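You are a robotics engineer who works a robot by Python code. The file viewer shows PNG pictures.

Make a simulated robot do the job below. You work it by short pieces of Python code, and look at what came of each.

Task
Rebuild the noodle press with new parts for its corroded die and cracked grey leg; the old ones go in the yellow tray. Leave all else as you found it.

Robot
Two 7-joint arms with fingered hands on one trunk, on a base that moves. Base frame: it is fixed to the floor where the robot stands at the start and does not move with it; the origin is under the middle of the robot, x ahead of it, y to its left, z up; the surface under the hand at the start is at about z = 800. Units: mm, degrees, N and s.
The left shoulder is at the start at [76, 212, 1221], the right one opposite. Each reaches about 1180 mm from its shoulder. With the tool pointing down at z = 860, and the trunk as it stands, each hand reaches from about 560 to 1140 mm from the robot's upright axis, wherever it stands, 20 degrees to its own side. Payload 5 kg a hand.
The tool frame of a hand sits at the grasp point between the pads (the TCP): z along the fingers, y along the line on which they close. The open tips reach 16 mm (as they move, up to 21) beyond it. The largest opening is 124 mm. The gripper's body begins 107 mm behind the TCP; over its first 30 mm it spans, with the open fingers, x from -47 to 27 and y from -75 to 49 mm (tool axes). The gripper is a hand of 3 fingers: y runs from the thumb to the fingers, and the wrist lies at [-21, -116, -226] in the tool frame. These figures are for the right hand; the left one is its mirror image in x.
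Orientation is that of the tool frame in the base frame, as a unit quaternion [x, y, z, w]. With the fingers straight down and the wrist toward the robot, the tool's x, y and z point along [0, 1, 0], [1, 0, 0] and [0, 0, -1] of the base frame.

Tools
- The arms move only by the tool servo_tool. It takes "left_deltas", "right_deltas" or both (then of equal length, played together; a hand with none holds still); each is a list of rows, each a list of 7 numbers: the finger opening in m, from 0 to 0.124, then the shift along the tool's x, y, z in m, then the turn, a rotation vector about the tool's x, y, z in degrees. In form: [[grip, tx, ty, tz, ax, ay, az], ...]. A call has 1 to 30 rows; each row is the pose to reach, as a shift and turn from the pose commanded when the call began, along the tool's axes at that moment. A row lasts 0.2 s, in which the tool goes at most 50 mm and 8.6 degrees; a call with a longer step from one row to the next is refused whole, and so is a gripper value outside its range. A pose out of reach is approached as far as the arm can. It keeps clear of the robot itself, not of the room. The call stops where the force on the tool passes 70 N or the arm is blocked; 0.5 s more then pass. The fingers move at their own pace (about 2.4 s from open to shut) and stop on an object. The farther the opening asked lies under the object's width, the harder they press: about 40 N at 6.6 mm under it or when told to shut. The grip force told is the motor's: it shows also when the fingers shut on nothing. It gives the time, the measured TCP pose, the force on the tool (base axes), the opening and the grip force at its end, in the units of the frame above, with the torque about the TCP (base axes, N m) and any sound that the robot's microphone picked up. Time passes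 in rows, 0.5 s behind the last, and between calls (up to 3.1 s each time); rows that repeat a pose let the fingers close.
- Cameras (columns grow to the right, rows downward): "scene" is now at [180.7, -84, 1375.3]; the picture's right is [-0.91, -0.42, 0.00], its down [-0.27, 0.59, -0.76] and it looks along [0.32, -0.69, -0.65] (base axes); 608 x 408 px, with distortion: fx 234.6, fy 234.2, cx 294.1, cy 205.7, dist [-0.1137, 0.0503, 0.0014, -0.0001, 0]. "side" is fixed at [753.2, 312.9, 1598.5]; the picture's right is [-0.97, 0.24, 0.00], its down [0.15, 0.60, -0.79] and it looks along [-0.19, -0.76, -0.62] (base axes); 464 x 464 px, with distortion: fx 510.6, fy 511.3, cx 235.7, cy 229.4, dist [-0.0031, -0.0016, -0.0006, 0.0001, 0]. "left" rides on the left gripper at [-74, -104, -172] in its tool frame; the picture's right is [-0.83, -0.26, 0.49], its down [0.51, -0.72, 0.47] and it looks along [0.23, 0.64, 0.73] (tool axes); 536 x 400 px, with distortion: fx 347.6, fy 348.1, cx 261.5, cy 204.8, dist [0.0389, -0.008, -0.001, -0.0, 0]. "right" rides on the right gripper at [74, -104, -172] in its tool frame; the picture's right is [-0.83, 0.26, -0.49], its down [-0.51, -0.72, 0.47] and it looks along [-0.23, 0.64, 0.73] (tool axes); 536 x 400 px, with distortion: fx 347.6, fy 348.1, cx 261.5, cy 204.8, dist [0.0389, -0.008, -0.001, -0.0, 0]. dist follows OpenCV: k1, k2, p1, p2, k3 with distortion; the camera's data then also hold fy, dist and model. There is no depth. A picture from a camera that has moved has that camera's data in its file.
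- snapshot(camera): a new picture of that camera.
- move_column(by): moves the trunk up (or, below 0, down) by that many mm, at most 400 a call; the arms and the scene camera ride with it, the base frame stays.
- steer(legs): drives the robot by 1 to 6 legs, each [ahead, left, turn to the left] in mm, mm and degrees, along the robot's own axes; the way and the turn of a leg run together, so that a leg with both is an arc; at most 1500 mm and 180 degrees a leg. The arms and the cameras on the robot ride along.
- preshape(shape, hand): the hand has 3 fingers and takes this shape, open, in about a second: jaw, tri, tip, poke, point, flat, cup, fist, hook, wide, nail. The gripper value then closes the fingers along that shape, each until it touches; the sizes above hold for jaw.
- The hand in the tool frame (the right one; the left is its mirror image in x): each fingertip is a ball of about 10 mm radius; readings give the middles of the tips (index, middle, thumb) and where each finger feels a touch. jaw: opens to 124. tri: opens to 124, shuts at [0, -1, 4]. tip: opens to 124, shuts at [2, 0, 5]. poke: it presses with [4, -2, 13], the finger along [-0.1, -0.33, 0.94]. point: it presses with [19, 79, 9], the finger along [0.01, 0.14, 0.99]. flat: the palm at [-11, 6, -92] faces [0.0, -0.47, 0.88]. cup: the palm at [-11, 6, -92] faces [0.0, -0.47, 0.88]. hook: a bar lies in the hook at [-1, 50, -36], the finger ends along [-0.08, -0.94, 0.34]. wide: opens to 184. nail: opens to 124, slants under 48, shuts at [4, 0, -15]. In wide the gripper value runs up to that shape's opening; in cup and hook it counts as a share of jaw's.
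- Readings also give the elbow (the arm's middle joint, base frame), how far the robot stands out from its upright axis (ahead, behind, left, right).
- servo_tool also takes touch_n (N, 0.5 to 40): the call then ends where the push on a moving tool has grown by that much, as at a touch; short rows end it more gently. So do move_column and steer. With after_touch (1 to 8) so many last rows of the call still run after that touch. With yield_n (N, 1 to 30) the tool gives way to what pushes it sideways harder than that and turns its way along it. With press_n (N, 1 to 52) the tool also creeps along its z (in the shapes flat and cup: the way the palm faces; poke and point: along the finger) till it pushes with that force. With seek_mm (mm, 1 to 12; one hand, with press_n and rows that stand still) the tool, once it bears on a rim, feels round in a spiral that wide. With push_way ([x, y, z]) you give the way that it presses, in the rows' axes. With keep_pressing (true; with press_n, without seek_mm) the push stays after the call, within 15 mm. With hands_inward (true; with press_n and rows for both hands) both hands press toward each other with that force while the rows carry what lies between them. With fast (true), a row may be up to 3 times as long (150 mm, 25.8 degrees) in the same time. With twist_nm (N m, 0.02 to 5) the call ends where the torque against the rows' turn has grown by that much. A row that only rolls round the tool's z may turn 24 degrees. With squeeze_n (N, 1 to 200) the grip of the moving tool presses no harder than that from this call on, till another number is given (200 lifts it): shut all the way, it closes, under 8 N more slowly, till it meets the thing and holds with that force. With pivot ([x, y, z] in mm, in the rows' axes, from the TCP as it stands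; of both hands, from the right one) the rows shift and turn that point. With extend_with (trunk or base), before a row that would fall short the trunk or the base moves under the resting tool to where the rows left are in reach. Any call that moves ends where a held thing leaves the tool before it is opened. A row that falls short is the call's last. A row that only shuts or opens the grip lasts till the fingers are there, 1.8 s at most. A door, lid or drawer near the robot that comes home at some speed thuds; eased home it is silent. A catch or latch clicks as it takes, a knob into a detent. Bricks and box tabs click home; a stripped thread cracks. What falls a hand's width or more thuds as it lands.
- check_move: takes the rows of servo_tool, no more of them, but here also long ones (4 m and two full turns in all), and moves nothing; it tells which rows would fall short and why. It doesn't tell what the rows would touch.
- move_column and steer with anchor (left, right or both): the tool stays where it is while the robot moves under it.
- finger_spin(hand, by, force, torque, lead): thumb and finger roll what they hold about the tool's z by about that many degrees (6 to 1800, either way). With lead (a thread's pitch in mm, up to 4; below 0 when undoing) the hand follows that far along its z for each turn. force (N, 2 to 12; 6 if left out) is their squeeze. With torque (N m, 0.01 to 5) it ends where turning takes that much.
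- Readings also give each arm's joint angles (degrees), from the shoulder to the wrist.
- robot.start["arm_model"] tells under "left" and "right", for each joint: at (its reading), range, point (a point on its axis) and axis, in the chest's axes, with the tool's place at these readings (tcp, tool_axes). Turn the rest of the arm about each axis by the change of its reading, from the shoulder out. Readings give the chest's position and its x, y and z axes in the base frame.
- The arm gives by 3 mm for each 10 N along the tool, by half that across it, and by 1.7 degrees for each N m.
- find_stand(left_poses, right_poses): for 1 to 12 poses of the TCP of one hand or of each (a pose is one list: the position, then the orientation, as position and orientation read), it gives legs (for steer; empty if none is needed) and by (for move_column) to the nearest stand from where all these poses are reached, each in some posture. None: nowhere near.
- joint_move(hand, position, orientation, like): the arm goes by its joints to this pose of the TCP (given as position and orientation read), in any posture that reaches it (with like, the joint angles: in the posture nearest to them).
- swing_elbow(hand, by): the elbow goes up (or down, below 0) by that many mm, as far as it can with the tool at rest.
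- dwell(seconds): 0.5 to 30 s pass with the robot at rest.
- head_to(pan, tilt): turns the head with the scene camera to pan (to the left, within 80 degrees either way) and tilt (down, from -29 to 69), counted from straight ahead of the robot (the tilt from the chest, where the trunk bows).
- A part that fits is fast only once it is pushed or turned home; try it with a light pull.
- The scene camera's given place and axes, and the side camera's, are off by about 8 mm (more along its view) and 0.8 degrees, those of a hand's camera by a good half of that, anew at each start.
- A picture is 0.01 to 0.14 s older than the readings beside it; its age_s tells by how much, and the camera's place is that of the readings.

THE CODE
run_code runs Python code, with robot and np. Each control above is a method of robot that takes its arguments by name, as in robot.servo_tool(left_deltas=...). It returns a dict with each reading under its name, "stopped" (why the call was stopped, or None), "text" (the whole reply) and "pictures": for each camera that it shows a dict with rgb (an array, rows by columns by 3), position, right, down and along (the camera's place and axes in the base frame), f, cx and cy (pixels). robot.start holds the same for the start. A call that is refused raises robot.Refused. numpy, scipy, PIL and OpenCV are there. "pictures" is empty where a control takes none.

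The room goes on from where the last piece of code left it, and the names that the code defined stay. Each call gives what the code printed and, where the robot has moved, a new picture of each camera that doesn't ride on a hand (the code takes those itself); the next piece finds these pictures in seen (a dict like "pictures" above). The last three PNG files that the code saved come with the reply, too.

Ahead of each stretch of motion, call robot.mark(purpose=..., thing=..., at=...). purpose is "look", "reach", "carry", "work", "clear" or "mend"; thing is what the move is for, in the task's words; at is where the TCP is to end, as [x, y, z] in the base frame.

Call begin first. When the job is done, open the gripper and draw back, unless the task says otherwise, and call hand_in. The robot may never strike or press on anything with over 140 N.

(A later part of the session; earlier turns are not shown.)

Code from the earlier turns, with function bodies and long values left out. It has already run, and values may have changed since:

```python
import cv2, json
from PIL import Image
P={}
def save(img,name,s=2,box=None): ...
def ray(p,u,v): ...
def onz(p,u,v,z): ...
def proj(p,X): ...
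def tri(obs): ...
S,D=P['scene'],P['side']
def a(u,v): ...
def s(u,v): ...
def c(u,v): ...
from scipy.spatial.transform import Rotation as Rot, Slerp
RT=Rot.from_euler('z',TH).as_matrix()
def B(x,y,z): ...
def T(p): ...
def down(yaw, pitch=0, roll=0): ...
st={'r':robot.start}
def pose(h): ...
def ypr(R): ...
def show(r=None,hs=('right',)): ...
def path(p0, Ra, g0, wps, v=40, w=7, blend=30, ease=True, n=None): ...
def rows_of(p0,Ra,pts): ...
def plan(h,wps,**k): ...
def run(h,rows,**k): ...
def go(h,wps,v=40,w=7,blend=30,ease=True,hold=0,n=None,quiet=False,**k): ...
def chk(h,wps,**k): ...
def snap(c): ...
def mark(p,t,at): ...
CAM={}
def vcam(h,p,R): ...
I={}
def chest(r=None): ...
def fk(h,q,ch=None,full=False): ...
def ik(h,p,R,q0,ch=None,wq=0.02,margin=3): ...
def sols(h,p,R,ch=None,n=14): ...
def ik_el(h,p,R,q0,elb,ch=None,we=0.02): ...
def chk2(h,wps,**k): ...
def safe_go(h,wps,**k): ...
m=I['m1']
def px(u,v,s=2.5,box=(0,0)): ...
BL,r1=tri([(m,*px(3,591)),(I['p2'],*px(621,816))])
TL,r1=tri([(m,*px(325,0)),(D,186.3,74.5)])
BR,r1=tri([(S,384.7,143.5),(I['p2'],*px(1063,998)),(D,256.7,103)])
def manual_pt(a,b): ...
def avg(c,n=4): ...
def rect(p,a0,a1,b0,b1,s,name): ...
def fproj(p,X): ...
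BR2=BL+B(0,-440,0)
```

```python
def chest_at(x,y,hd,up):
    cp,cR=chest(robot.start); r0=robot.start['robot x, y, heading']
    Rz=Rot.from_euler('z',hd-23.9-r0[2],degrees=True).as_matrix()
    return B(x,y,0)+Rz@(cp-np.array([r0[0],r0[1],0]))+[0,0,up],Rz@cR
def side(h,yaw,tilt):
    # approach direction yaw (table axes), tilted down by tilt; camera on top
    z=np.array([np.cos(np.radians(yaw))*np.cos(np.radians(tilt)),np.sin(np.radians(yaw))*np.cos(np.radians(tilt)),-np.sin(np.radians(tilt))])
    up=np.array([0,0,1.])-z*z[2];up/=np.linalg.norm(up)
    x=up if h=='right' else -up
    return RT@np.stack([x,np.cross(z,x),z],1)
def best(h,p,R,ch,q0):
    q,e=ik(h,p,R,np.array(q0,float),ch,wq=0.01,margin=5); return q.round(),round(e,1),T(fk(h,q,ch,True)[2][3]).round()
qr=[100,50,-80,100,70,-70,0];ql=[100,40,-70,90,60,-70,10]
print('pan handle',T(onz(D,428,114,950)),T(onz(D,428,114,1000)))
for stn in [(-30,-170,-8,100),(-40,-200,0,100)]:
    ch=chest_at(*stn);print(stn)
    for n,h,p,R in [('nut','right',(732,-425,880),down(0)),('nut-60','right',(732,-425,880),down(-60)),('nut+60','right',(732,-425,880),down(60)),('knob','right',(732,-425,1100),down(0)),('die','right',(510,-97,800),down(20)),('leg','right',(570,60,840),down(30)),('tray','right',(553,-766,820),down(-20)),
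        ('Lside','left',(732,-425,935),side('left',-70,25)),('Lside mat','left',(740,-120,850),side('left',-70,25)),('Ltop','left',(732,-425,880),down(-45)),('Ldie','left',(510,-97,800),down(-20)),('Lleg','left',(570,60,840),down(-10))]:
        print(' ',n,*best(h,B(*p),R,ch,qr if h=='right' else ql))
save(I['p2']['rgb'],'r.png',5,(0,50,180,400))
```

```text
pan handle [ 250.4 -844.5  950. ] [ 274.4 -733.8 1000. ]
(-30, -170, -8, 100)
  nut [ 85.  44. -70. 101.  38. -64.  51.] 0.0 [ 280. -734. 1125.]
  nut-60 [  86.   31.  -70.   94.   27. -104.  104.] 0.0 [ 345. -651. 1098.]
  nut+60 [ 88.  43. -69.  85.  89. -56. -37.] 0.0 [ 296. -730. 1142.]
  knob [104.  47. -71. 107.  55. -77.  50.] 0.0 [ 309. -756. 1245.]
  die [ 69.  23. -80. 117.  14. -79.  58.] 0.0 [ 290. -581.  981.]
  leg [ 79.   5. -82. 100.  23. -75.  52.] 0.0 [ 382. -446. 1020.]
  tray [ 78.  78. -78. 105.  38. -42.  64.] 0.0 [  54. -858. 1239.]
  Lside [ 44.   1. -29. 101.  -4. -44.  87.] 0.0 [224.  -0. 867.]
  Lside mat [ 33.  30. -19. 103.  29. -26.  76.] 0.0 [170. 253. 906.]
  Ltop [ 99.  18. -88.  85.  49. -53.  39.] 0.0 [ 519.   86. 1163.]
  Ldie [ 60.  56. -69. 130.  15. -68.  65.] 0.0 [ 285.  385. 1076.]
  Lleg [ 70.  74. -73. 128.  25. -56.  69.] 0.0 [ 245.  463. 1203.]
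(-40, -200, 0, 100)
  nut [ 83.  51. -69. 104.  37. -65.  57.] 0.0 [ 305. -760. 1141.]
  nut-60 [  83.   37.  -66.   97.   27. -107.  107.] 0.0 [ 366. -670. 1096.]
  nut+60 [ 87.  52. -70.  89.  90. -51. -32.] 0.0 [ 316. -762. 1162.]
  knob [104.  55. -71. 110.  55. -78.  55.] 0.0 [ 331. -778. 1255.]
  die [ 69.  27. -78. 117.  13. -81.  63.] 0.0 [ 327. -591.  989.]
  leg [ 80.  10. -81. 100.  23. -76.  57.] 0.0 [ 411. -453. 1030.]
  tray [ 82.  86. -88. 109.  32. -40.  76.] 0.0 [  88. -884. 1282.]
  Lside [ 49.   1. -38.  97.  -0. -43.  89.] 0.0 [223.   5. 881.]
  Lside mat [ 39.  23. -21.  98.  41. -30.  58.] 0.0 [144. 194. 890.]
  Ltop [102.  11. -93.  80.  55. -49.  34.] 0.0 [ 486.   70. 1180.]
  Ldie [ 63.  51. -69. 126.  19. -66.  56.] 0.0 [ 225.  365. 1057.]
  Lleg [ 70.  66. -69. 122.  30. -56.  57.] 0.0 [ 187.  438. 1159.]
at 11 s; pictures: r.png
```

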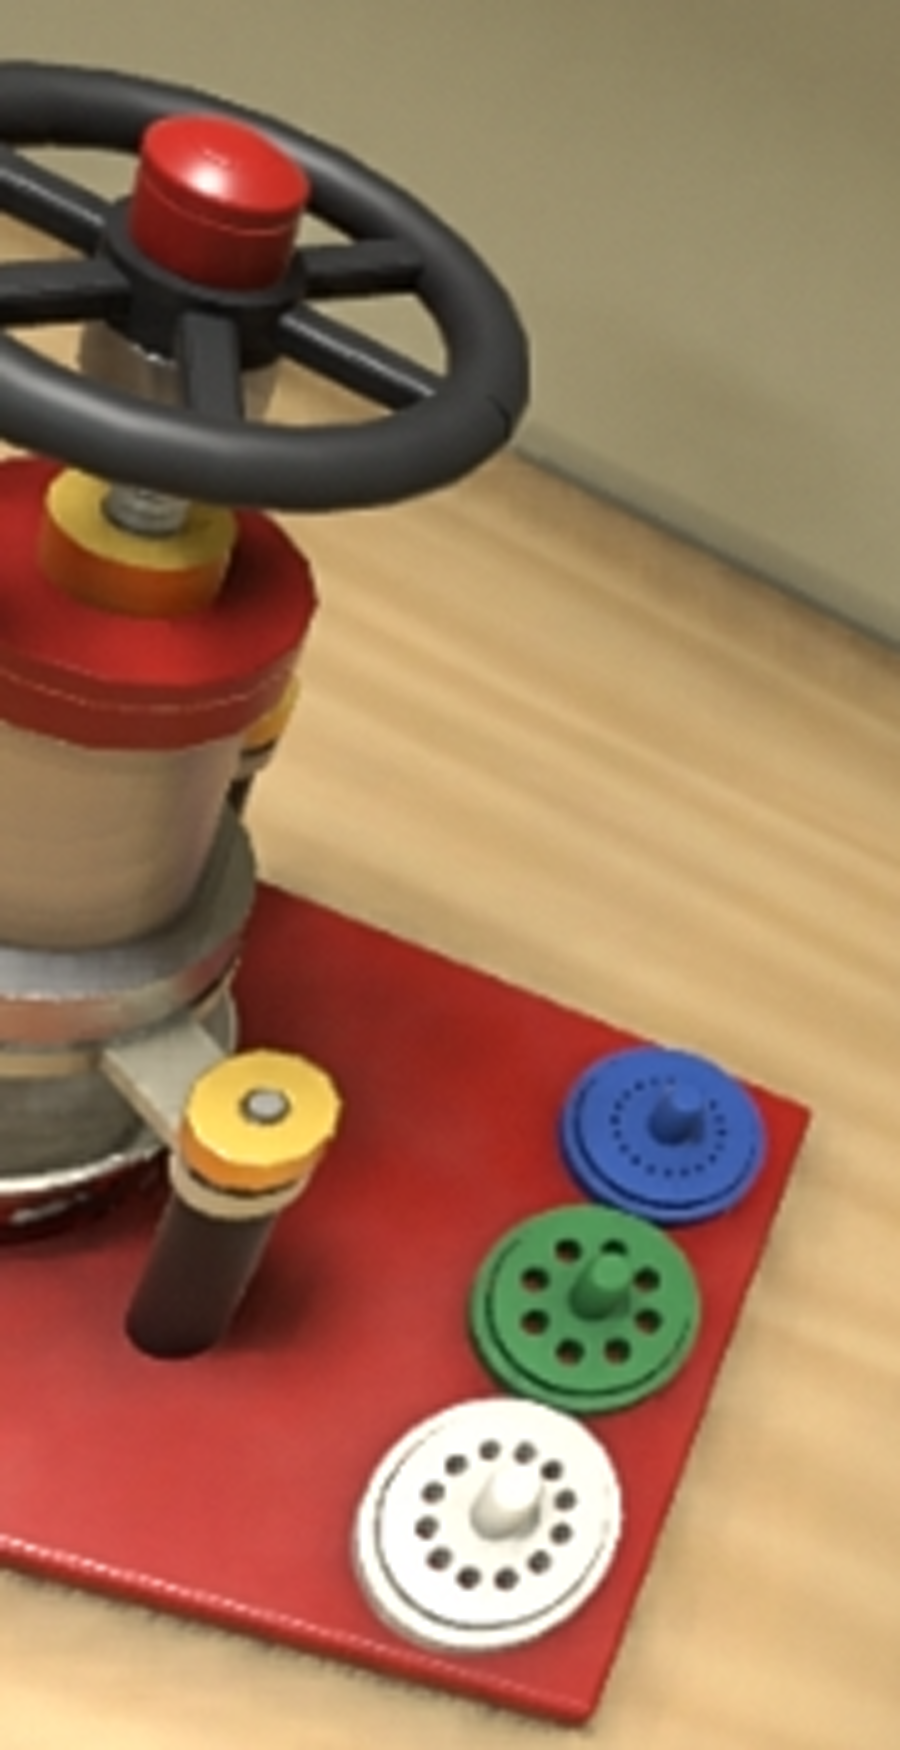

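```python
def hand_pts(h,p,R):
    s=1 if h=='right' else -1
    L=np.array([[9*s,82,15],[-16*s,82,15],[0,-83,13],[74*s,-104,-172],[0,0,15]]); return p+L@R.T
def simj(h,q1,ch=None,n=9):
    q0=np.array(st['r'][h+'_joint angles'])
    for t in np.linspace(0,1,n):
        p,R,pts=fk(h,q0+(q1-q0)*t,ch,True); hp=np.array([T(x) for x in hand_pts(h,p,R)])
        print(T(p).round(),ypr(R).round(),'elb',T(pts[3]).round(),'maxX',hp[:,0].max().round(),'minz',hp[:,2].min().round())
tgt=(B(620,-680,1130),down(0,5))
q1,e=ik('right',*tgt,np.array([110,130,-90,105,80,-45,10.]),margin=5);print(q1,e)
simj('right',q1)
```

```text
[114.6 129.9 -74.4 100.8  98.3 -60.   -5. ] 0.005734600861031983
[  731. -1058.   975.] [-36.  24.  -0.] elb [ 284. -626. 1234.] maxX 802.0 minz 929.0
[  759. -1045.  1019.] [-36.  34.   1.] elb [ 258. -632. 1241.] maxX 826.0 minz 962.0
[  765. -1037.  1059.] [-40.  40.   3.] elb [ 231. -637. 1247.] maxX 827.0 minz 996.0
[  757. -1023.  1085.] [-44.  41.   3.] elb [ 203. -640. 1252.] maxX 815.0 minz 1021.0
[ 741. -995. 1096.] [-46.  37.   2.] elb [ 174. -642. 1255.] maxX 799.0 minz 1036.0
[ 721. -945. 1098.] [-43.  29.   0.] elb [ 146. -642. 1256.] maxX 785.0 minz 1047.0
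[ 698. -872. 1101.] [-34.  19.  -1.] elb [ 116. -641. 1256.] maxX 771.0 minz 1061.0
[ 666. -780. 1111.] [-20.  11.  -1.] elb [  87. -637. 1254.] maxX 747.0 minz 1082.0
[ 620. -680. 1130.] [-0.  5. -0.] elb [  58. -633. 1250.] maxX 703.0 minz 1110.0
at 11 s; pictures: none, as the robot has not moved
```

```python
def jmove(h,p,R,like):
    r=robot.joint_move(hand=h,position=[float(x) for x in p],orientation=[float(x) for x in Rot.from_matrix(R).as_quat()],like=[float(x) for x in like]); st['r']=r; show(r,(h,)); return r
mark('reach','noodle press',tgt[0])
jmove('right',*tgt,q1)
I['p3']=snap('right')
r=robot.steer(legs=[[-58,-166,-31.7]],anchor='both'); st['r']=r; show(r,('left','right'))
print(r['robot x, y, heading'],r['stands out'],r['chest position'])
save(I['p3']['rgb'],'r.png',2)
```

```text
right T [ 619.6 -678.7 1130.4] ypr [ 0.1  5.  -0.1] F_T [ 0.5  0.  -1. ] tq [0.01, -0.02, 0.02] gap 123.8 gf 0.1 q [112.9, 130.2, -73.9, 100.8, 99.3, -59.0, -5.3] elbT [  53.9 -632.3 1260. ]
time_s: 15.0
left T [ 781.4  282.9 1028.4] ypr [23.7 -0.1 -0.2] F_T [-0.9  0.3 -0.2] tq [0.0, 0.0, -0.01] gap 123.6 gf 0.1 q [64.8, 52.1, -6.1, 101.0, 34.5, -99.0, 36.3] elbT [ 322.4  373.5 1000.8]
right T [ 620.4 -681.  1131.5] ypr [-0.2  5.   0.2] F_T [-0.1  0.4  0.3] tq [-0.01, -0.02, -0.01] gap 123.8 gf 0.0 q [107.4, 76.1, -61.1, 111.2, 75.0, -70.1, 28.0] elbT [  93.1 -865.7 1210.4]
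time_s: 20.2
[-96.7, -144.5, -31.6] [827.0, 266.0, 676.0, 754.0] [-49.4, -174.5, 1229.0]
at 20 s; pictures: scene, side, r.png
```

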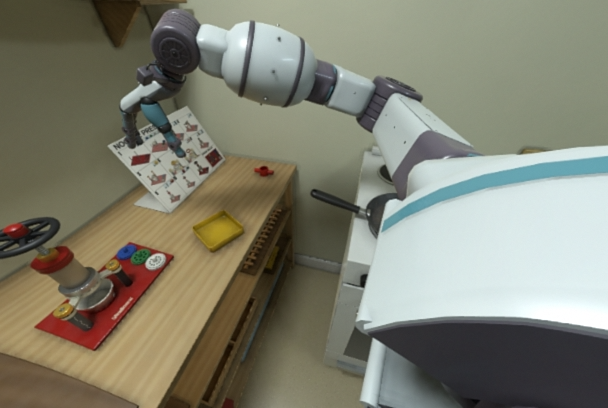

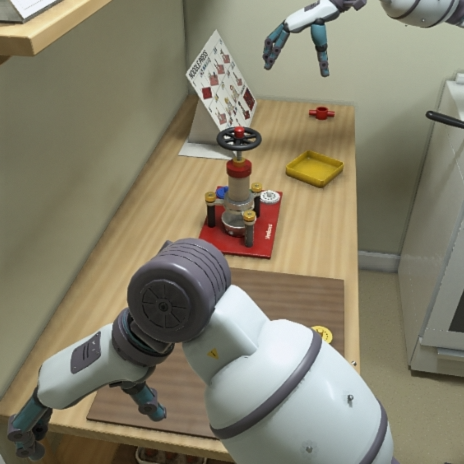

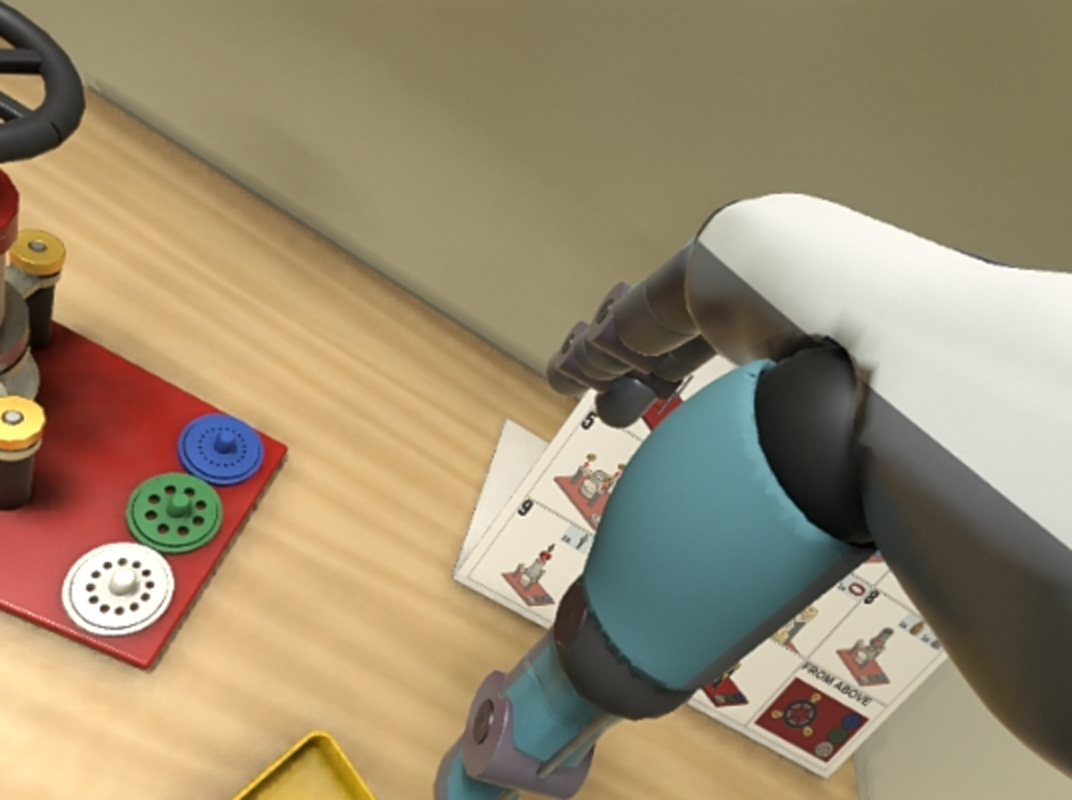

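```python
I['s1']=seen['scene']
X,e=tri([(seen['scene'],313,193),(D,428,114)]);print('pan handle',T(X),e)
r=robot.move_column(by=100,anchor='both'); st['r']=r; show(r,('left','right'))
print(r['chest position'],r['chest axes'],r['trunk travel left (down, up)'])
r=robot.head_to(pan=-5,tilt=42); st['r']=r
```

```text
pan handle [ 248.9 -833.6  949.5] [6.0, 6.0]
left T [ 782.3  283.6 1027.8] ypr [23.7 -0.2 -0.2] F_T [0.  0.  0.3] tq [-0.02, 0.02, -0.01] gap 123.6 gf 0.0 q [47.9, 48.8, -9.2, 94.9, 29.9, -87.9, 37.2] elbT [ 274.2  358.1 1071.3]
right T [ 621.  -681.  1128.9] ypr [-0.2  4.9  0.1] F_T [-0.8  0.2  0.4] tq [0.02, 0.01, 0.03] gap 123.8 gf 0.0 q [92.5, 74.7, -71.2, 108.3, 68.4, -58.1, 30.1] elbT [  74.5 -856.3 1306.3]
time_s: 22.4
[-81.1, -156.1, 1335.9] [[0.8138, -0.5014, -0.2939], [0.5246, 0.8514, 0.0], [0.2502, -0.1542, 0.9558]] [-515.0, 49.0]
at 24 s; pictures: scene, side
```

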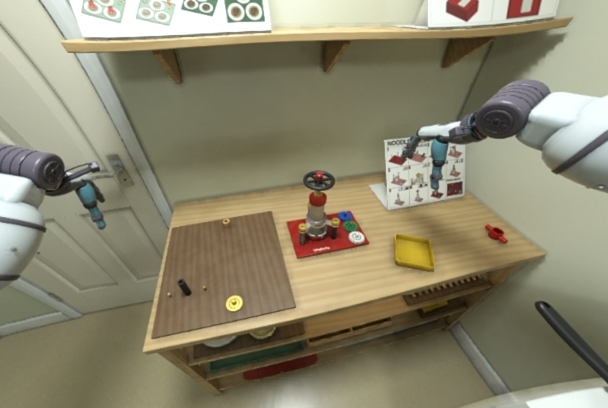

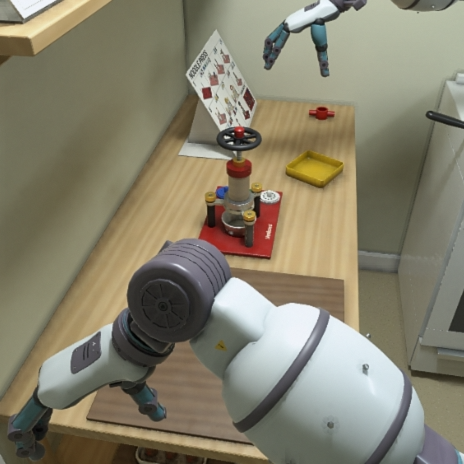

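```python
I['s2']=avg('scene'); I['d2']=avg('side')
save(I['s2']['rgb'],'a.png',2.5,(50,0,580,60))
def draw(p,name,s=3,box=None,pts=(),circ=(),balls=(),lines=()):
    box=box or (0,0,p['rgb'].shape[1],p['rgb'].shape[0])
    im=cv2.resize(np.ascontiguousarray(p['rgb'][box[1]:box[3],box[0]:box[2]]),None,fx=s,fy=s,interpolation=cv2.INTER_CUBIC)
    f=lambda X:(fproj(p,np.array(X,float))-box[:2]+.5)*s-.5
    for X in pts:
        u=f(X)[0]; cv2.drawMarker(im,(int(round(u[0])),int(round(u[1]))),(0,255,0),cv2.MARKER_CROSS,12,1)
    for cc in circ:
        c0,rad=cc[0],cc[1]; a=np.linspace(0,2*np.pi,60); Rr=cc[2] if len(cc)>2 else np.eye(3)
        u=f(c0+rad*np.stack([np.cos(a),np.sin(a),0*a],1)@Rr.T); cv2.polylines(im,[(u*16).round().astype(np.int32)],False,(0,255,255),1,cv2.LINE_AA,4)
    for c0,rad in balls:
        d=c0-p['position'];d/=np.linalg.norm(d);e1=np.cross(d,[0,0,1.]);e1/=np.linalg.norm(e1);e2=np.cross(d,e1);a=np.linspace(0,2*np.pi,40)[:,None]
        u=f(c0+rad*(np.cos(a)*e1+np.sin(a)*e2)); cv2.polylines(im,[(u*16).round().astype(np.int32)],False,(255,0,255),1,cv2.LINE_AA,4)
    for L in lines:
        u=f(L); cv2.polylines(im,[(u*16).round().astype(np.int32)],False,(0,255,0),1,cv2.LINE_AA,4)
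    Image.fromarray(im).save(name)
def tips(h):
    p,R=pose(h); return [p+R@np.array(x) for x in st['r'][h+'_fingertips']]
I['p4']=avg('right'); I['l0']=avg('left')
draw(I['p4'],'r.png',6,(200,110,380,400),balls=[(x,10) for x in tips('right')])
draw(I['l0'],'l.png',6,(160,110,340,400),balls=[(x,10) for x in tips('left')])
print(CAM)
```

```text
{'left': {'position': array([ -73.7, -102.7, -172.6]), 'right': array([-0.8, -0.3,  0.5]), 'down': array([ 0.5, -0.7,  0.5]), 'along': array([0.2, 0.6, 0.7])}, 'right': {'position': array([  73.8, -101.9, -170.8]), 'right': array([-0.8,  0.3, -0.5]), 'down': array([-0.5, -0.7,  0.5]), 'along': array([-0.2,  0.6,  0.7])}}
at 24 s; pictures: a.png, r.png, l.png
```

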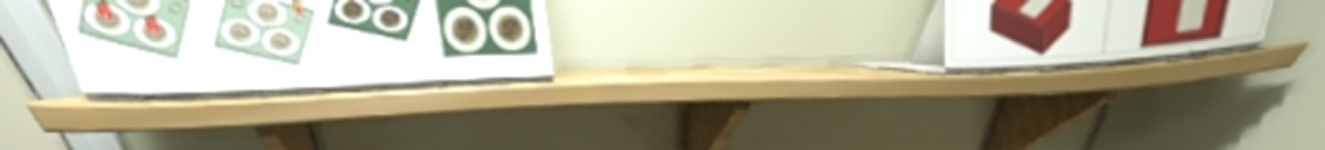

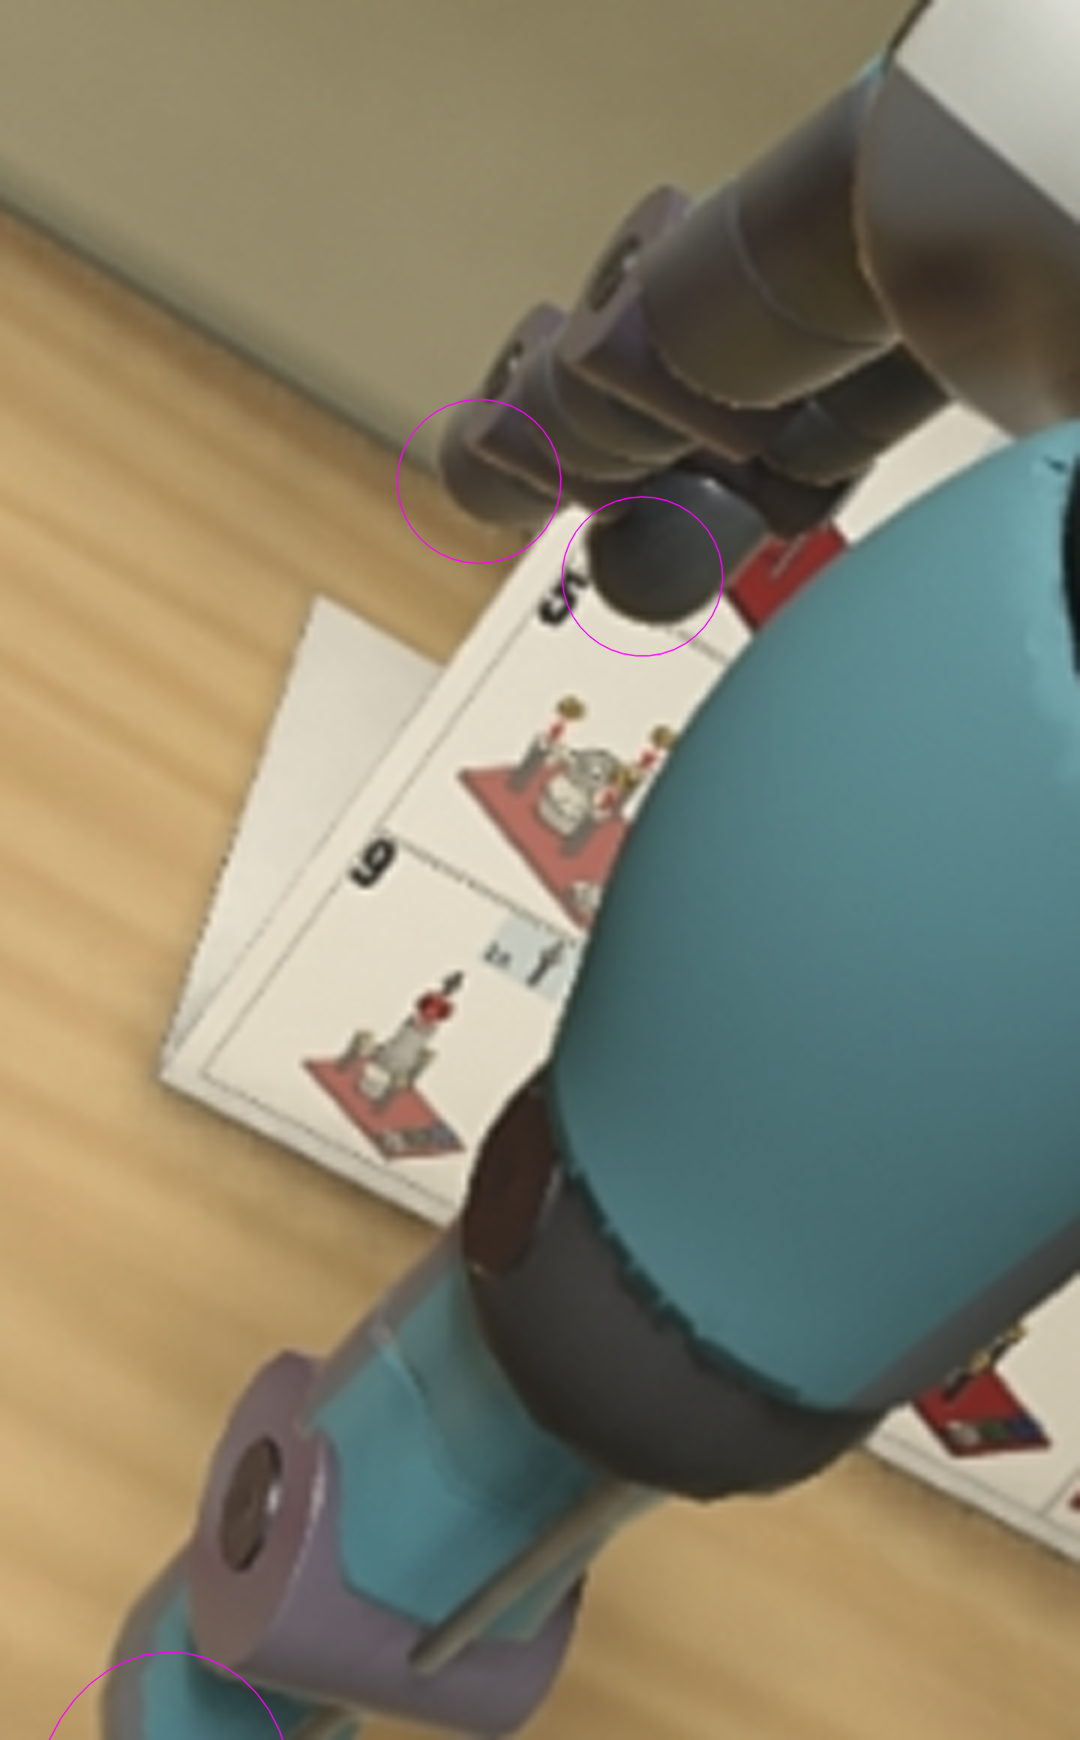

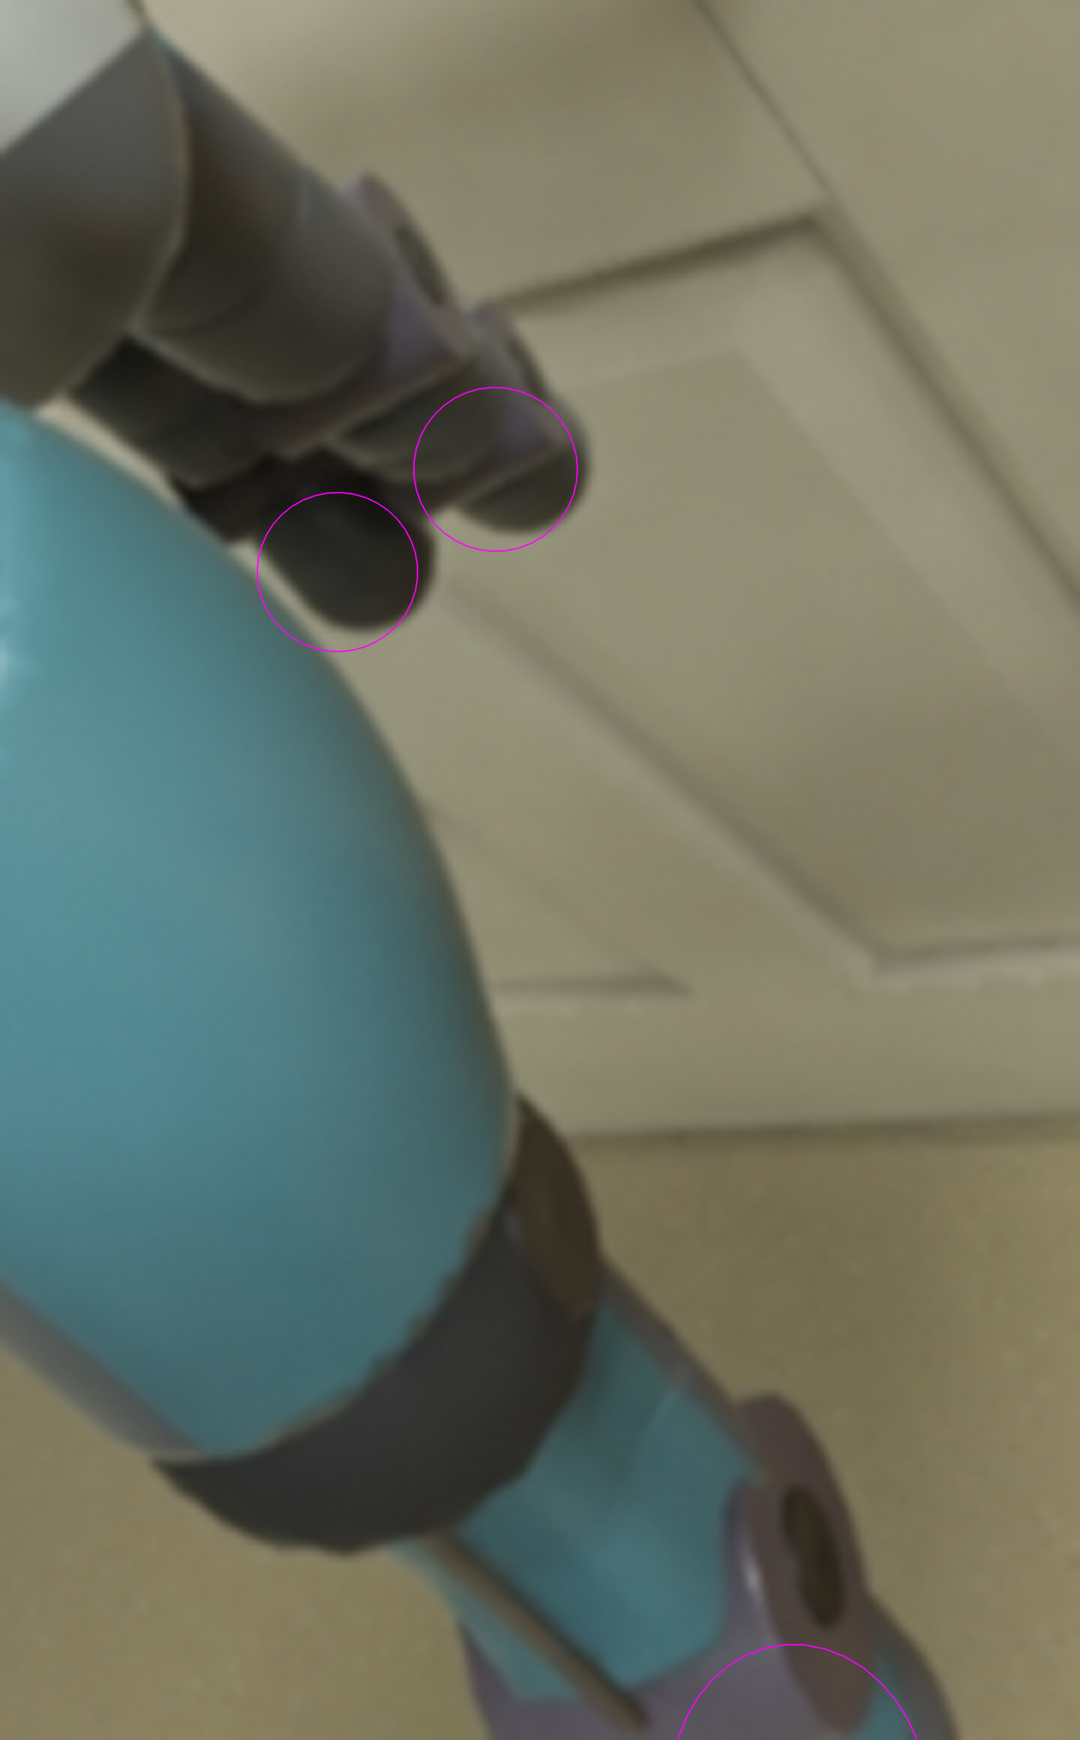

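```python
I['p0']=P['right']
def camR(p): 
    M=np.stack([p['right'],p['down'],p['along']],1); u,_,vt=np.linalg.svd(M); return u@vt
Rm=np.stack([CAM['right'][k] for k in('right','down','along')],1)
np.set_printoptions(precision=2,suppress=True)
print(Rm)
for k,tcp in dict(p0=(633.7,-280,1037.7),p1=(576.1,-350.8,1063.9),p2=(600.9,-601.7,1127.4),m1=(637.6,-958.1,1049.1),m2=(730.8,-1056.8,974.7),p3=(619.6,-678.7,1130.4),p4=(621,-681,1128.9)).items():
    R=camR(I[k])@Rm.T; p=I[k]['position']-R@np.array([74,-104,-172.]); print(k,T(p),ypr(R),T(p)-tcp)
for i in range(3):
    r=robot.snapshot(camera='right'); print(r['right_position'],r['right_orientation'],r['pictures']['right']['position'],r['right_wrist_force'],r['time_s'])
```

```text
[[-0.83 -0.51 -0.23]
 [ 0.26 -0.72  0.64]
 [-0.49  0.47  0.73]]
p0 [ 635.67 -279.26 1036.5 ] [23.98 -0.   -0.  ] [ 1.97  0.74 -1.2 ]
p1 [ 575.94 -351.38 1063.52] [18.13  3.36  0.53] [-0.16 -0.58 -0.38]
p2 [ 602.77 -602.48 1126.86] [-4.89 15.18  0.39] [ 1.87 -0.78 -0.54]
m1 [ 638.44 -957.69 1047.82] [-4.91 19.98  0.22] [ 0.84  0.41 -1.28]
m2 [  730.82 -1057.06   972.82] [-35.86  24.07  -0.37] [ 0.02 -0.26 -1.88]
p3 [ 620.12 -679.95 1130.6 ] [ 0.1   4.95 -0.14] [ 0.52 -1.25  0.2 ]
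p4 [ 621.05 -681.23 1129.64] [-0.18  4.87  0.25] [ 0.05 -0.23  0.74]
Traceback (most recent call last):
  File "code18", line 11, in <module>
    r=robot.snapshot(camera='right'); print(r['right_position'],r['right_orientation'],r['pictures']['right']['position'],r['right_wrist_force'],r['time_s'])
                                            ~^^^^^^^^^^^^^^^^^^
KeyError: 'right_position'
at 24 s; pictures: none, as the robot has not moved
```

```python
TCPs={'p0':(633.7,-280,1037.7),'p1':(576.1,-350.8,1063.9),'p2':(600.9,-601.7,1127.4),'m1':(637.6,-958.1,1049.1),'m2':(730.8,-1056.8,974.7),'p3':(619.6,-678.7,1130.4),'p4':(621,-681,1128.9),'l0':(782.3,283.6,1027.8)}
MR={h:np.stack([CAM[h][k] for k in('right','down','along')],1) for h in CAM}
MP={'right':np.array([74,-104,-172.]),'left':np.array([-74,-104,-172.])}
def tag(p,h,tcp=None):
    R=camR(p)@MR[h].T; t=p['position']-R@MP[h]
    p['h']=h;p['R']=R;p['t']=t if tcp is None else (t+tcp)/2; return p
for k in TCPs: tag(I[k],'left' if k[0]=='l' else 'right',B(*TCPs[k]))
for k,c in (('s1','scene'),('s2','scene'),('d2','side')): I[k]['h']=c
I['s0']=S;S['h']='scene'
for k in I:
    if I[k]['h'] in('scene','side'): I[k]['R']=camR(I[k]);I[k]['t']=I[k]['position'].copy()
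for c in('scene','side'): MR[c]=np.eye(3);MP[c]=np.zeros(3)
CAL={c:np.zeros(6) for c in MR}; DV={}
def cam(p,cal=None,dv=None):
    if isinstance(p,str): dv=DV.get(p) if dv is None else dv; p=I[p]
    h=p['h'];c=CAL[h] if cal is None else cal;R=p['R'];t=p['t']
    if dv is not None: R=cv2.Rodrigues(np.radians(dv[3:]))[0]@R;t=t+dv[:3]
    M=R@cv2.Rodrigues(np.radians(c[3:]))[0]@MR[h]
    q=dict(p);q['position']=t+R@(MP[h]+c[:3]);q['right'],q['down'],q['along']=M.T;q['Rt']=(R,t);return q
# hand-picked features (pixels of the enlarged pictures shown before)
OBS={}
def ob(n,k,u,v,s=1,box=(0,0),sig=0.6): OBS.setdefault(n,{})[k]=(*px(u,v,s,box),sig)
ob('tube','p0',387.5,246.5,2);ob('tube','p1',387,243,2.5)
ob('matBR','p0',568,427,2);ob('matBR','p1',614,437,2.5)
ob('matBL','p0',233,44,2);ob('matBL','p1',183,23,2.5)
ob('baseBL','p0',556,531,2);ob('baseBL','p1',608,545,2.5)
ob('baseFL','p0',371,727,2);ob('baseFL','p1',415,743,2.5)
ob('baseBR','p1',914,840,2.5);ob('baseBR','p2',810,1108,5,(0,50));ob('baseBR','p3',288,447,2)
ob('stand','p1',1115,832,2.5);ob('stand','p2',638,615,2.5);ob('stand','p3',507,419,2);ob('stand','p4',317,595,6,(200,110))
ob('rodR','p2',264,1103,5,(0,50));ob('rodR','p3',14,417,2)
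ob('manBL','p2',620,816,2.5);ob('manBL','p3',454,577,2);ob('manBL','p4',160,1075,6,(200,110));ob('manBL','m1',2,591,2.5)
ob('manBR','p2',1063,999,2.5);ob('manBR','p3',826,777,2)
ob('greenknob','p1',846,908,2.5,sig=1);ob('greenknob','p2',609,1270,5,(0,50),1);ob('greenknob','p3',180,501,2,sig=1)
TIP={'right':[((9.3,70.5,4.2),px(514,455,6,(200,110))),((-15.3,71.8,4.9),px(660,552,6,(200,110)))],'left':[((-9.2,70.5,3.8),px(518,460,6,(160,110))),((16.3,70.7,4.2),px(362,558,6,(160,110)))]}
hm=np.zeros((400,536),np.uint8);cv2.fillPoly(hm,[np.array([(262,190),(280,150),(360,88),(410,88),(536,125),(536,400),(490,400),(430,290),(340,365),(300,400),(208,400),(225,335),(280,285),(290,220)])],1)
def ortho(p,o,ex,ey,W,H,s=1):
    aa,bb=np.meshgrid(np.arange(int(W*s))/s,np.arange(int(H*s))/s)
    X=o+aa.reshape(-1,1)*ex+bb.reshape(-1,1)*ey;uv=fproj(p,X).astype(np.float32).reshape(*aa.shape,2)
    g=cv2.remap(p['rgb'],uv[...,0],uv[...,1],cv2.INTER_CUBIC)
    mk=np.ones(p['rgb'].shape[:2],np.uint8)
    if p['h']=='right': mk=1-hm
    if p['h']=='left': mk=1-hm[:,::-1]
    z=((X-p['position'])@p['along']).reshape(aa.shape);r=np.linalg.norm(X-p['position'],axis=1).reshape(aa.shape)
    return g,cv2.remap(mk,uv[...,0],uv[...,1],cv2.INTER_NEAREST)*(z/r>.6)
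def match(name,keys,o,ex,ey,W,H,half=12,srch=14,N=40,thr=.85,s=1,blur=1.2):
    O={k:ortho(cam(k),o,ex,ey,W,H,s) for k in keys}
    g={k:cv2.GaussianBlur(O[k][0].astype(np.float32),(0,0),blur) for k in keys};cnt=0
    ref=keys[0];mk=cv2.erode(O[ref][1].astype(np.uint8),np.ones((2*half+3,)*2,np.uint8),borderValue=0)
    cs=cv2.goodFeaturesToTrack(g[ref].mean(2),N,.03,14,mask=mk,blockSize=9)
    if cs is None: return 0
    for i,(x,y) in enumerate(cs[:,0].astype(int)):
        t=g[ref][y-half:y+half+1,x-half:x+half+1];d={}
        for k in keys[1:]:
            m=half+srch
            if y<m or x<m: continue
            w=g[k][y-m:y+m+1,x-m:x+m+1]
            if w.shape[:2]!=(2*m+1,)*2: continue
            c=cv2.matchTemplate(w,t,cv2.TM_CCOEFF_NORMED);j,l=np.unravel_index(c.argmax(),c.shape)
            if c[j,l]<thr or not(0<j<2*srch and 0<l<2*srch): continue
            if not O[k][1][y+j-srch-half:y+j-srch+half+1,x+l-srch-half:x+l-srch+half+1].all(): continue
            f=lambda a,b,c_:(a-c_)/(2*(a-2*b+c_))
            d[k]=(x+l-srch+f(*c[j,l-1:l+2]),y+j-srch+f(*c[j-1:j+2,l]))
        if d:
            d[ref]=(x,y);cnt+=1
            OBS[f'{name}{i}']={k:(*fproj(cam(k),o+v[0]/s*ex+v[1]/s*ey)[0],.5) for k,v in d.items()}
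    return cnt
ex=B(0,-1,0);ey=(BL-TL)/np.linalg.norm(BL-TL)
print(match('ma',['m1','m2','p2','p3','p4'],TL-30*ex-30*ey,ex,ey,520,350,N=50),match('mb',['m2','m1','p2','p3','p4'],TL-30*ex-30*ey,ex,ey,520,350,N=40))
print(match('ba',['p2','p3','p4','p1'],B(860,-480,797),ex,B(-1,0,0),190,250,N=20))
from scipy.sparse import lil_matrix
PT={};ZP={}
def BA(verbose=True):
    names=[n for n in OBS if len(OBS[n])>1]; views=sorted({k for n in names for k in OBS[n]}); cams=list(CAL)
    for n in names: PT[n]=tri([(cam(k),u,v) for k,(u,v,s) in OBS[n].items()])[0]
    x0=np.r_[np.concatenate([CAL[c] for c in cams]),np.concatenate([DV.get(k,np.zeros(6)) for k in views]),np.concatenate([PT[n] for n in names])]
    nc=6*len(cams);nv=6*len(views)
    byv={k:[(i,*OBS[n][k]) for i,n in enumerate(names) if k in OBS[n]] for k in views};byv={k:np.array(v) for k,v in byv.items()}
    def f(x,sp=None):
        res=[];Xs=x[nc+nv:].reshape(-1,3);row=0
        for j,k in enumerate(views):
            ci=cams.index(I[k]['h']);dv=x[nc+6*j:nc+6*j+6];q=cam(I[k],x[6*ci:6*ci+6],dv);o=byv[k];idx=o[:,0].astype(int)
            e=(fproj(q,Xs[idx])-o[:,1:3])/o[:,3:]; e=e/np.sqrt(np.sqrt(1+(e**2).sum(1,keepdims=True)/4))
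            res+= [e.ravel(),dv/np.array([.55]*3+[.13]*3)]
            if sp is not None:
                sp[row:row+2*len(o),6*ci:6*ci+6]=1;sp[row:row+2*len(o)+6,nc+6*j:nc+6*j+6]=1
                for a,i in enumerate(idx): sp[row+2*a:row+2*a+2,nc+nv+3*i:nc+nv+3*i+3]=1
            row+=2*len(o)+6
        for ci,c in enumerate(cams):
            cl=x[6*ci:6*ci+6];rr=[cl/np.array([3]*3+[.35]*3 if c in TIP else [6]*3+[.6]*3)]
            if c in TIP:
                q=cam(dict(P[c],h=c,R=np.eye(3),t=np.zeros(3)),cl)
                rr+=[(fproj(q,np.array(X,float))[0]-uv)/1.2 for X,uv in TIP[c]]
            rr=np.concatenate(rr);res.append(rr)
            if sp is not None: sp[row:row+len(rr),6*ci:6*ci+6]=1
            row+=len(rr)
        return np.concatenate(res)
    m=len(f(x0));sp=lil_matrix((m,len(x0)));f(x0,sp)
    from scipy.optimize._numdiff import approx_derivative, group_columns
    grp=group_columns(sp);x=x0.copy()
    for it in range(12):
        J=approx_derivative(f,x,method='2-point',abs_step=1e-4,sparsity=(sp,grp)).toarray();r_=f(x);H=J.T@J+1e-6*np.eye(len(x));dx=-np.linalg.solve(H,J.T@r_);x=x+dx
        if abs(dx[:nc+nv]).max()<.01: break
    C=np.sqrt(np.diag(np.linalg.inv(H)))
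    for ci,c in enumerate(cams):
        CAL[c]=x[6*ci:6*ci+6]
        if verbose: print(c,CAL[c],'+-',C[6*ci:6*ci+6])
    for j,k in enumerate(views): DV[k]=x[nc+6*j:nc+6*j+6]
    for i,n in enumerate(names): PT[n]=x[nc+nv+3*i:nc+nv+3*i+3]
    print('rms',np.sqrt(np.mean(f(x)**2)))
    return names
def rep(ns):
    for n in ns: print(n,T(PT[n]),{k:round(float(np.linalg.norm(fproj(cam(k),PT[n])[0]-o[:2])),1) for k,o in OBS[n].items()})
nm=BA();rep([n for n in nm if not n[-1].isdigit()]);print(DV)
```

```text
13 26
15
left [ 2.55 -1.93 -0.26  0.07  0.12 -0.16] +- [1.65 2.27 2.27 0.31 0.33 0.33]
right [ 5.49 -7.38 -2.17  0.5  -0.16  0.39] +- [0.83 1.47 1.49 0.19 0.15 0.13]
scene [0. 0. 0. 0. 0. 0.] +- [6.  6.  6.  0.6 0.6 0.6]
side [0. 0. 0. 0. 0. 0.] +- [6.  6.  6.  0.6 0.6 0.6]
rms 0.27475483052782346
tube [848.17 -75.6  837.34] {'p0': 0.1, 'p1': 0.1}
matBR [ 886.35 -264.69  817.69] {'p0': 0.1, 'p1': 0.1}
matBL [872.29 128.31 829.4 ] {'p0': 0.3, 'p1': 0.3}
baseBL [ 811.4  -314.17  815.03] {'p0': 0.1, 'p1': 0.1}
baseFL [ 630.05 -313.19  813.06] {'p0': 0.1, 'p1': 0.1}
baseBR [ 818.69 -592.86  805.77] {'p1': 0.0, 'p2': 0.2, 'p3': 0.2}
stand [ 980.09 -761.57  796.96] {'p1': 0.2, 'p2': 0.4, 'p3': 0.4, 'p4': 0.3}
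rodR [ 692.6  -468.34  899.24] {'p2': 0.3, 'p3': 0.3}
manBL [ 786.55 -760.25  801.22] {'p2': 0.3, 'p3': 0.3, 'p4': 0.1, 'm1': 0.4}
manBR [  786.48 -1181.82   800.33] {'p2': 0.1, 'p3': 0.1}
greenknob [ 728.21 -553.28  826.26] {'p1': 0.4, 'p2': 0.9, 'p3': 0.5}
{'m1': array([-0.24, -0.27, -0.2 ,  0.  ,  0.04, -0.1 ]), 'm2': array([ 0.27,  0.3 ,  0.1 ,  0.01, -0.02,  0.04]), 'p0': array([-0.02, -0.02, -0.09, -0.  ,  0.02, -0.06]), 'p1': array([-0.05, -0.07,  0.11, -0.01, -0.  ,  0.01]), 'p2': array([ 0.12,  0.26, -0.12,  0.08,  0.01,  0.01]), 'p3': array([-0.19, -0.07, -0.06, -0.03,  0.06,  0.07]), 'p4': array([ 0.11, -0.15,  0.25, -0.08, -0.08, -0.02])}
at 24 s; pictures: none, as the robot has not moved
```

```python
save(I['s2']['rgb'],'a.png',5,(140,160,400,350))
save(I['d2']['rgb'],'s.png',6,(170,110,360,290))
```

```text
at 24 s; pictures: a.png, s.png
```

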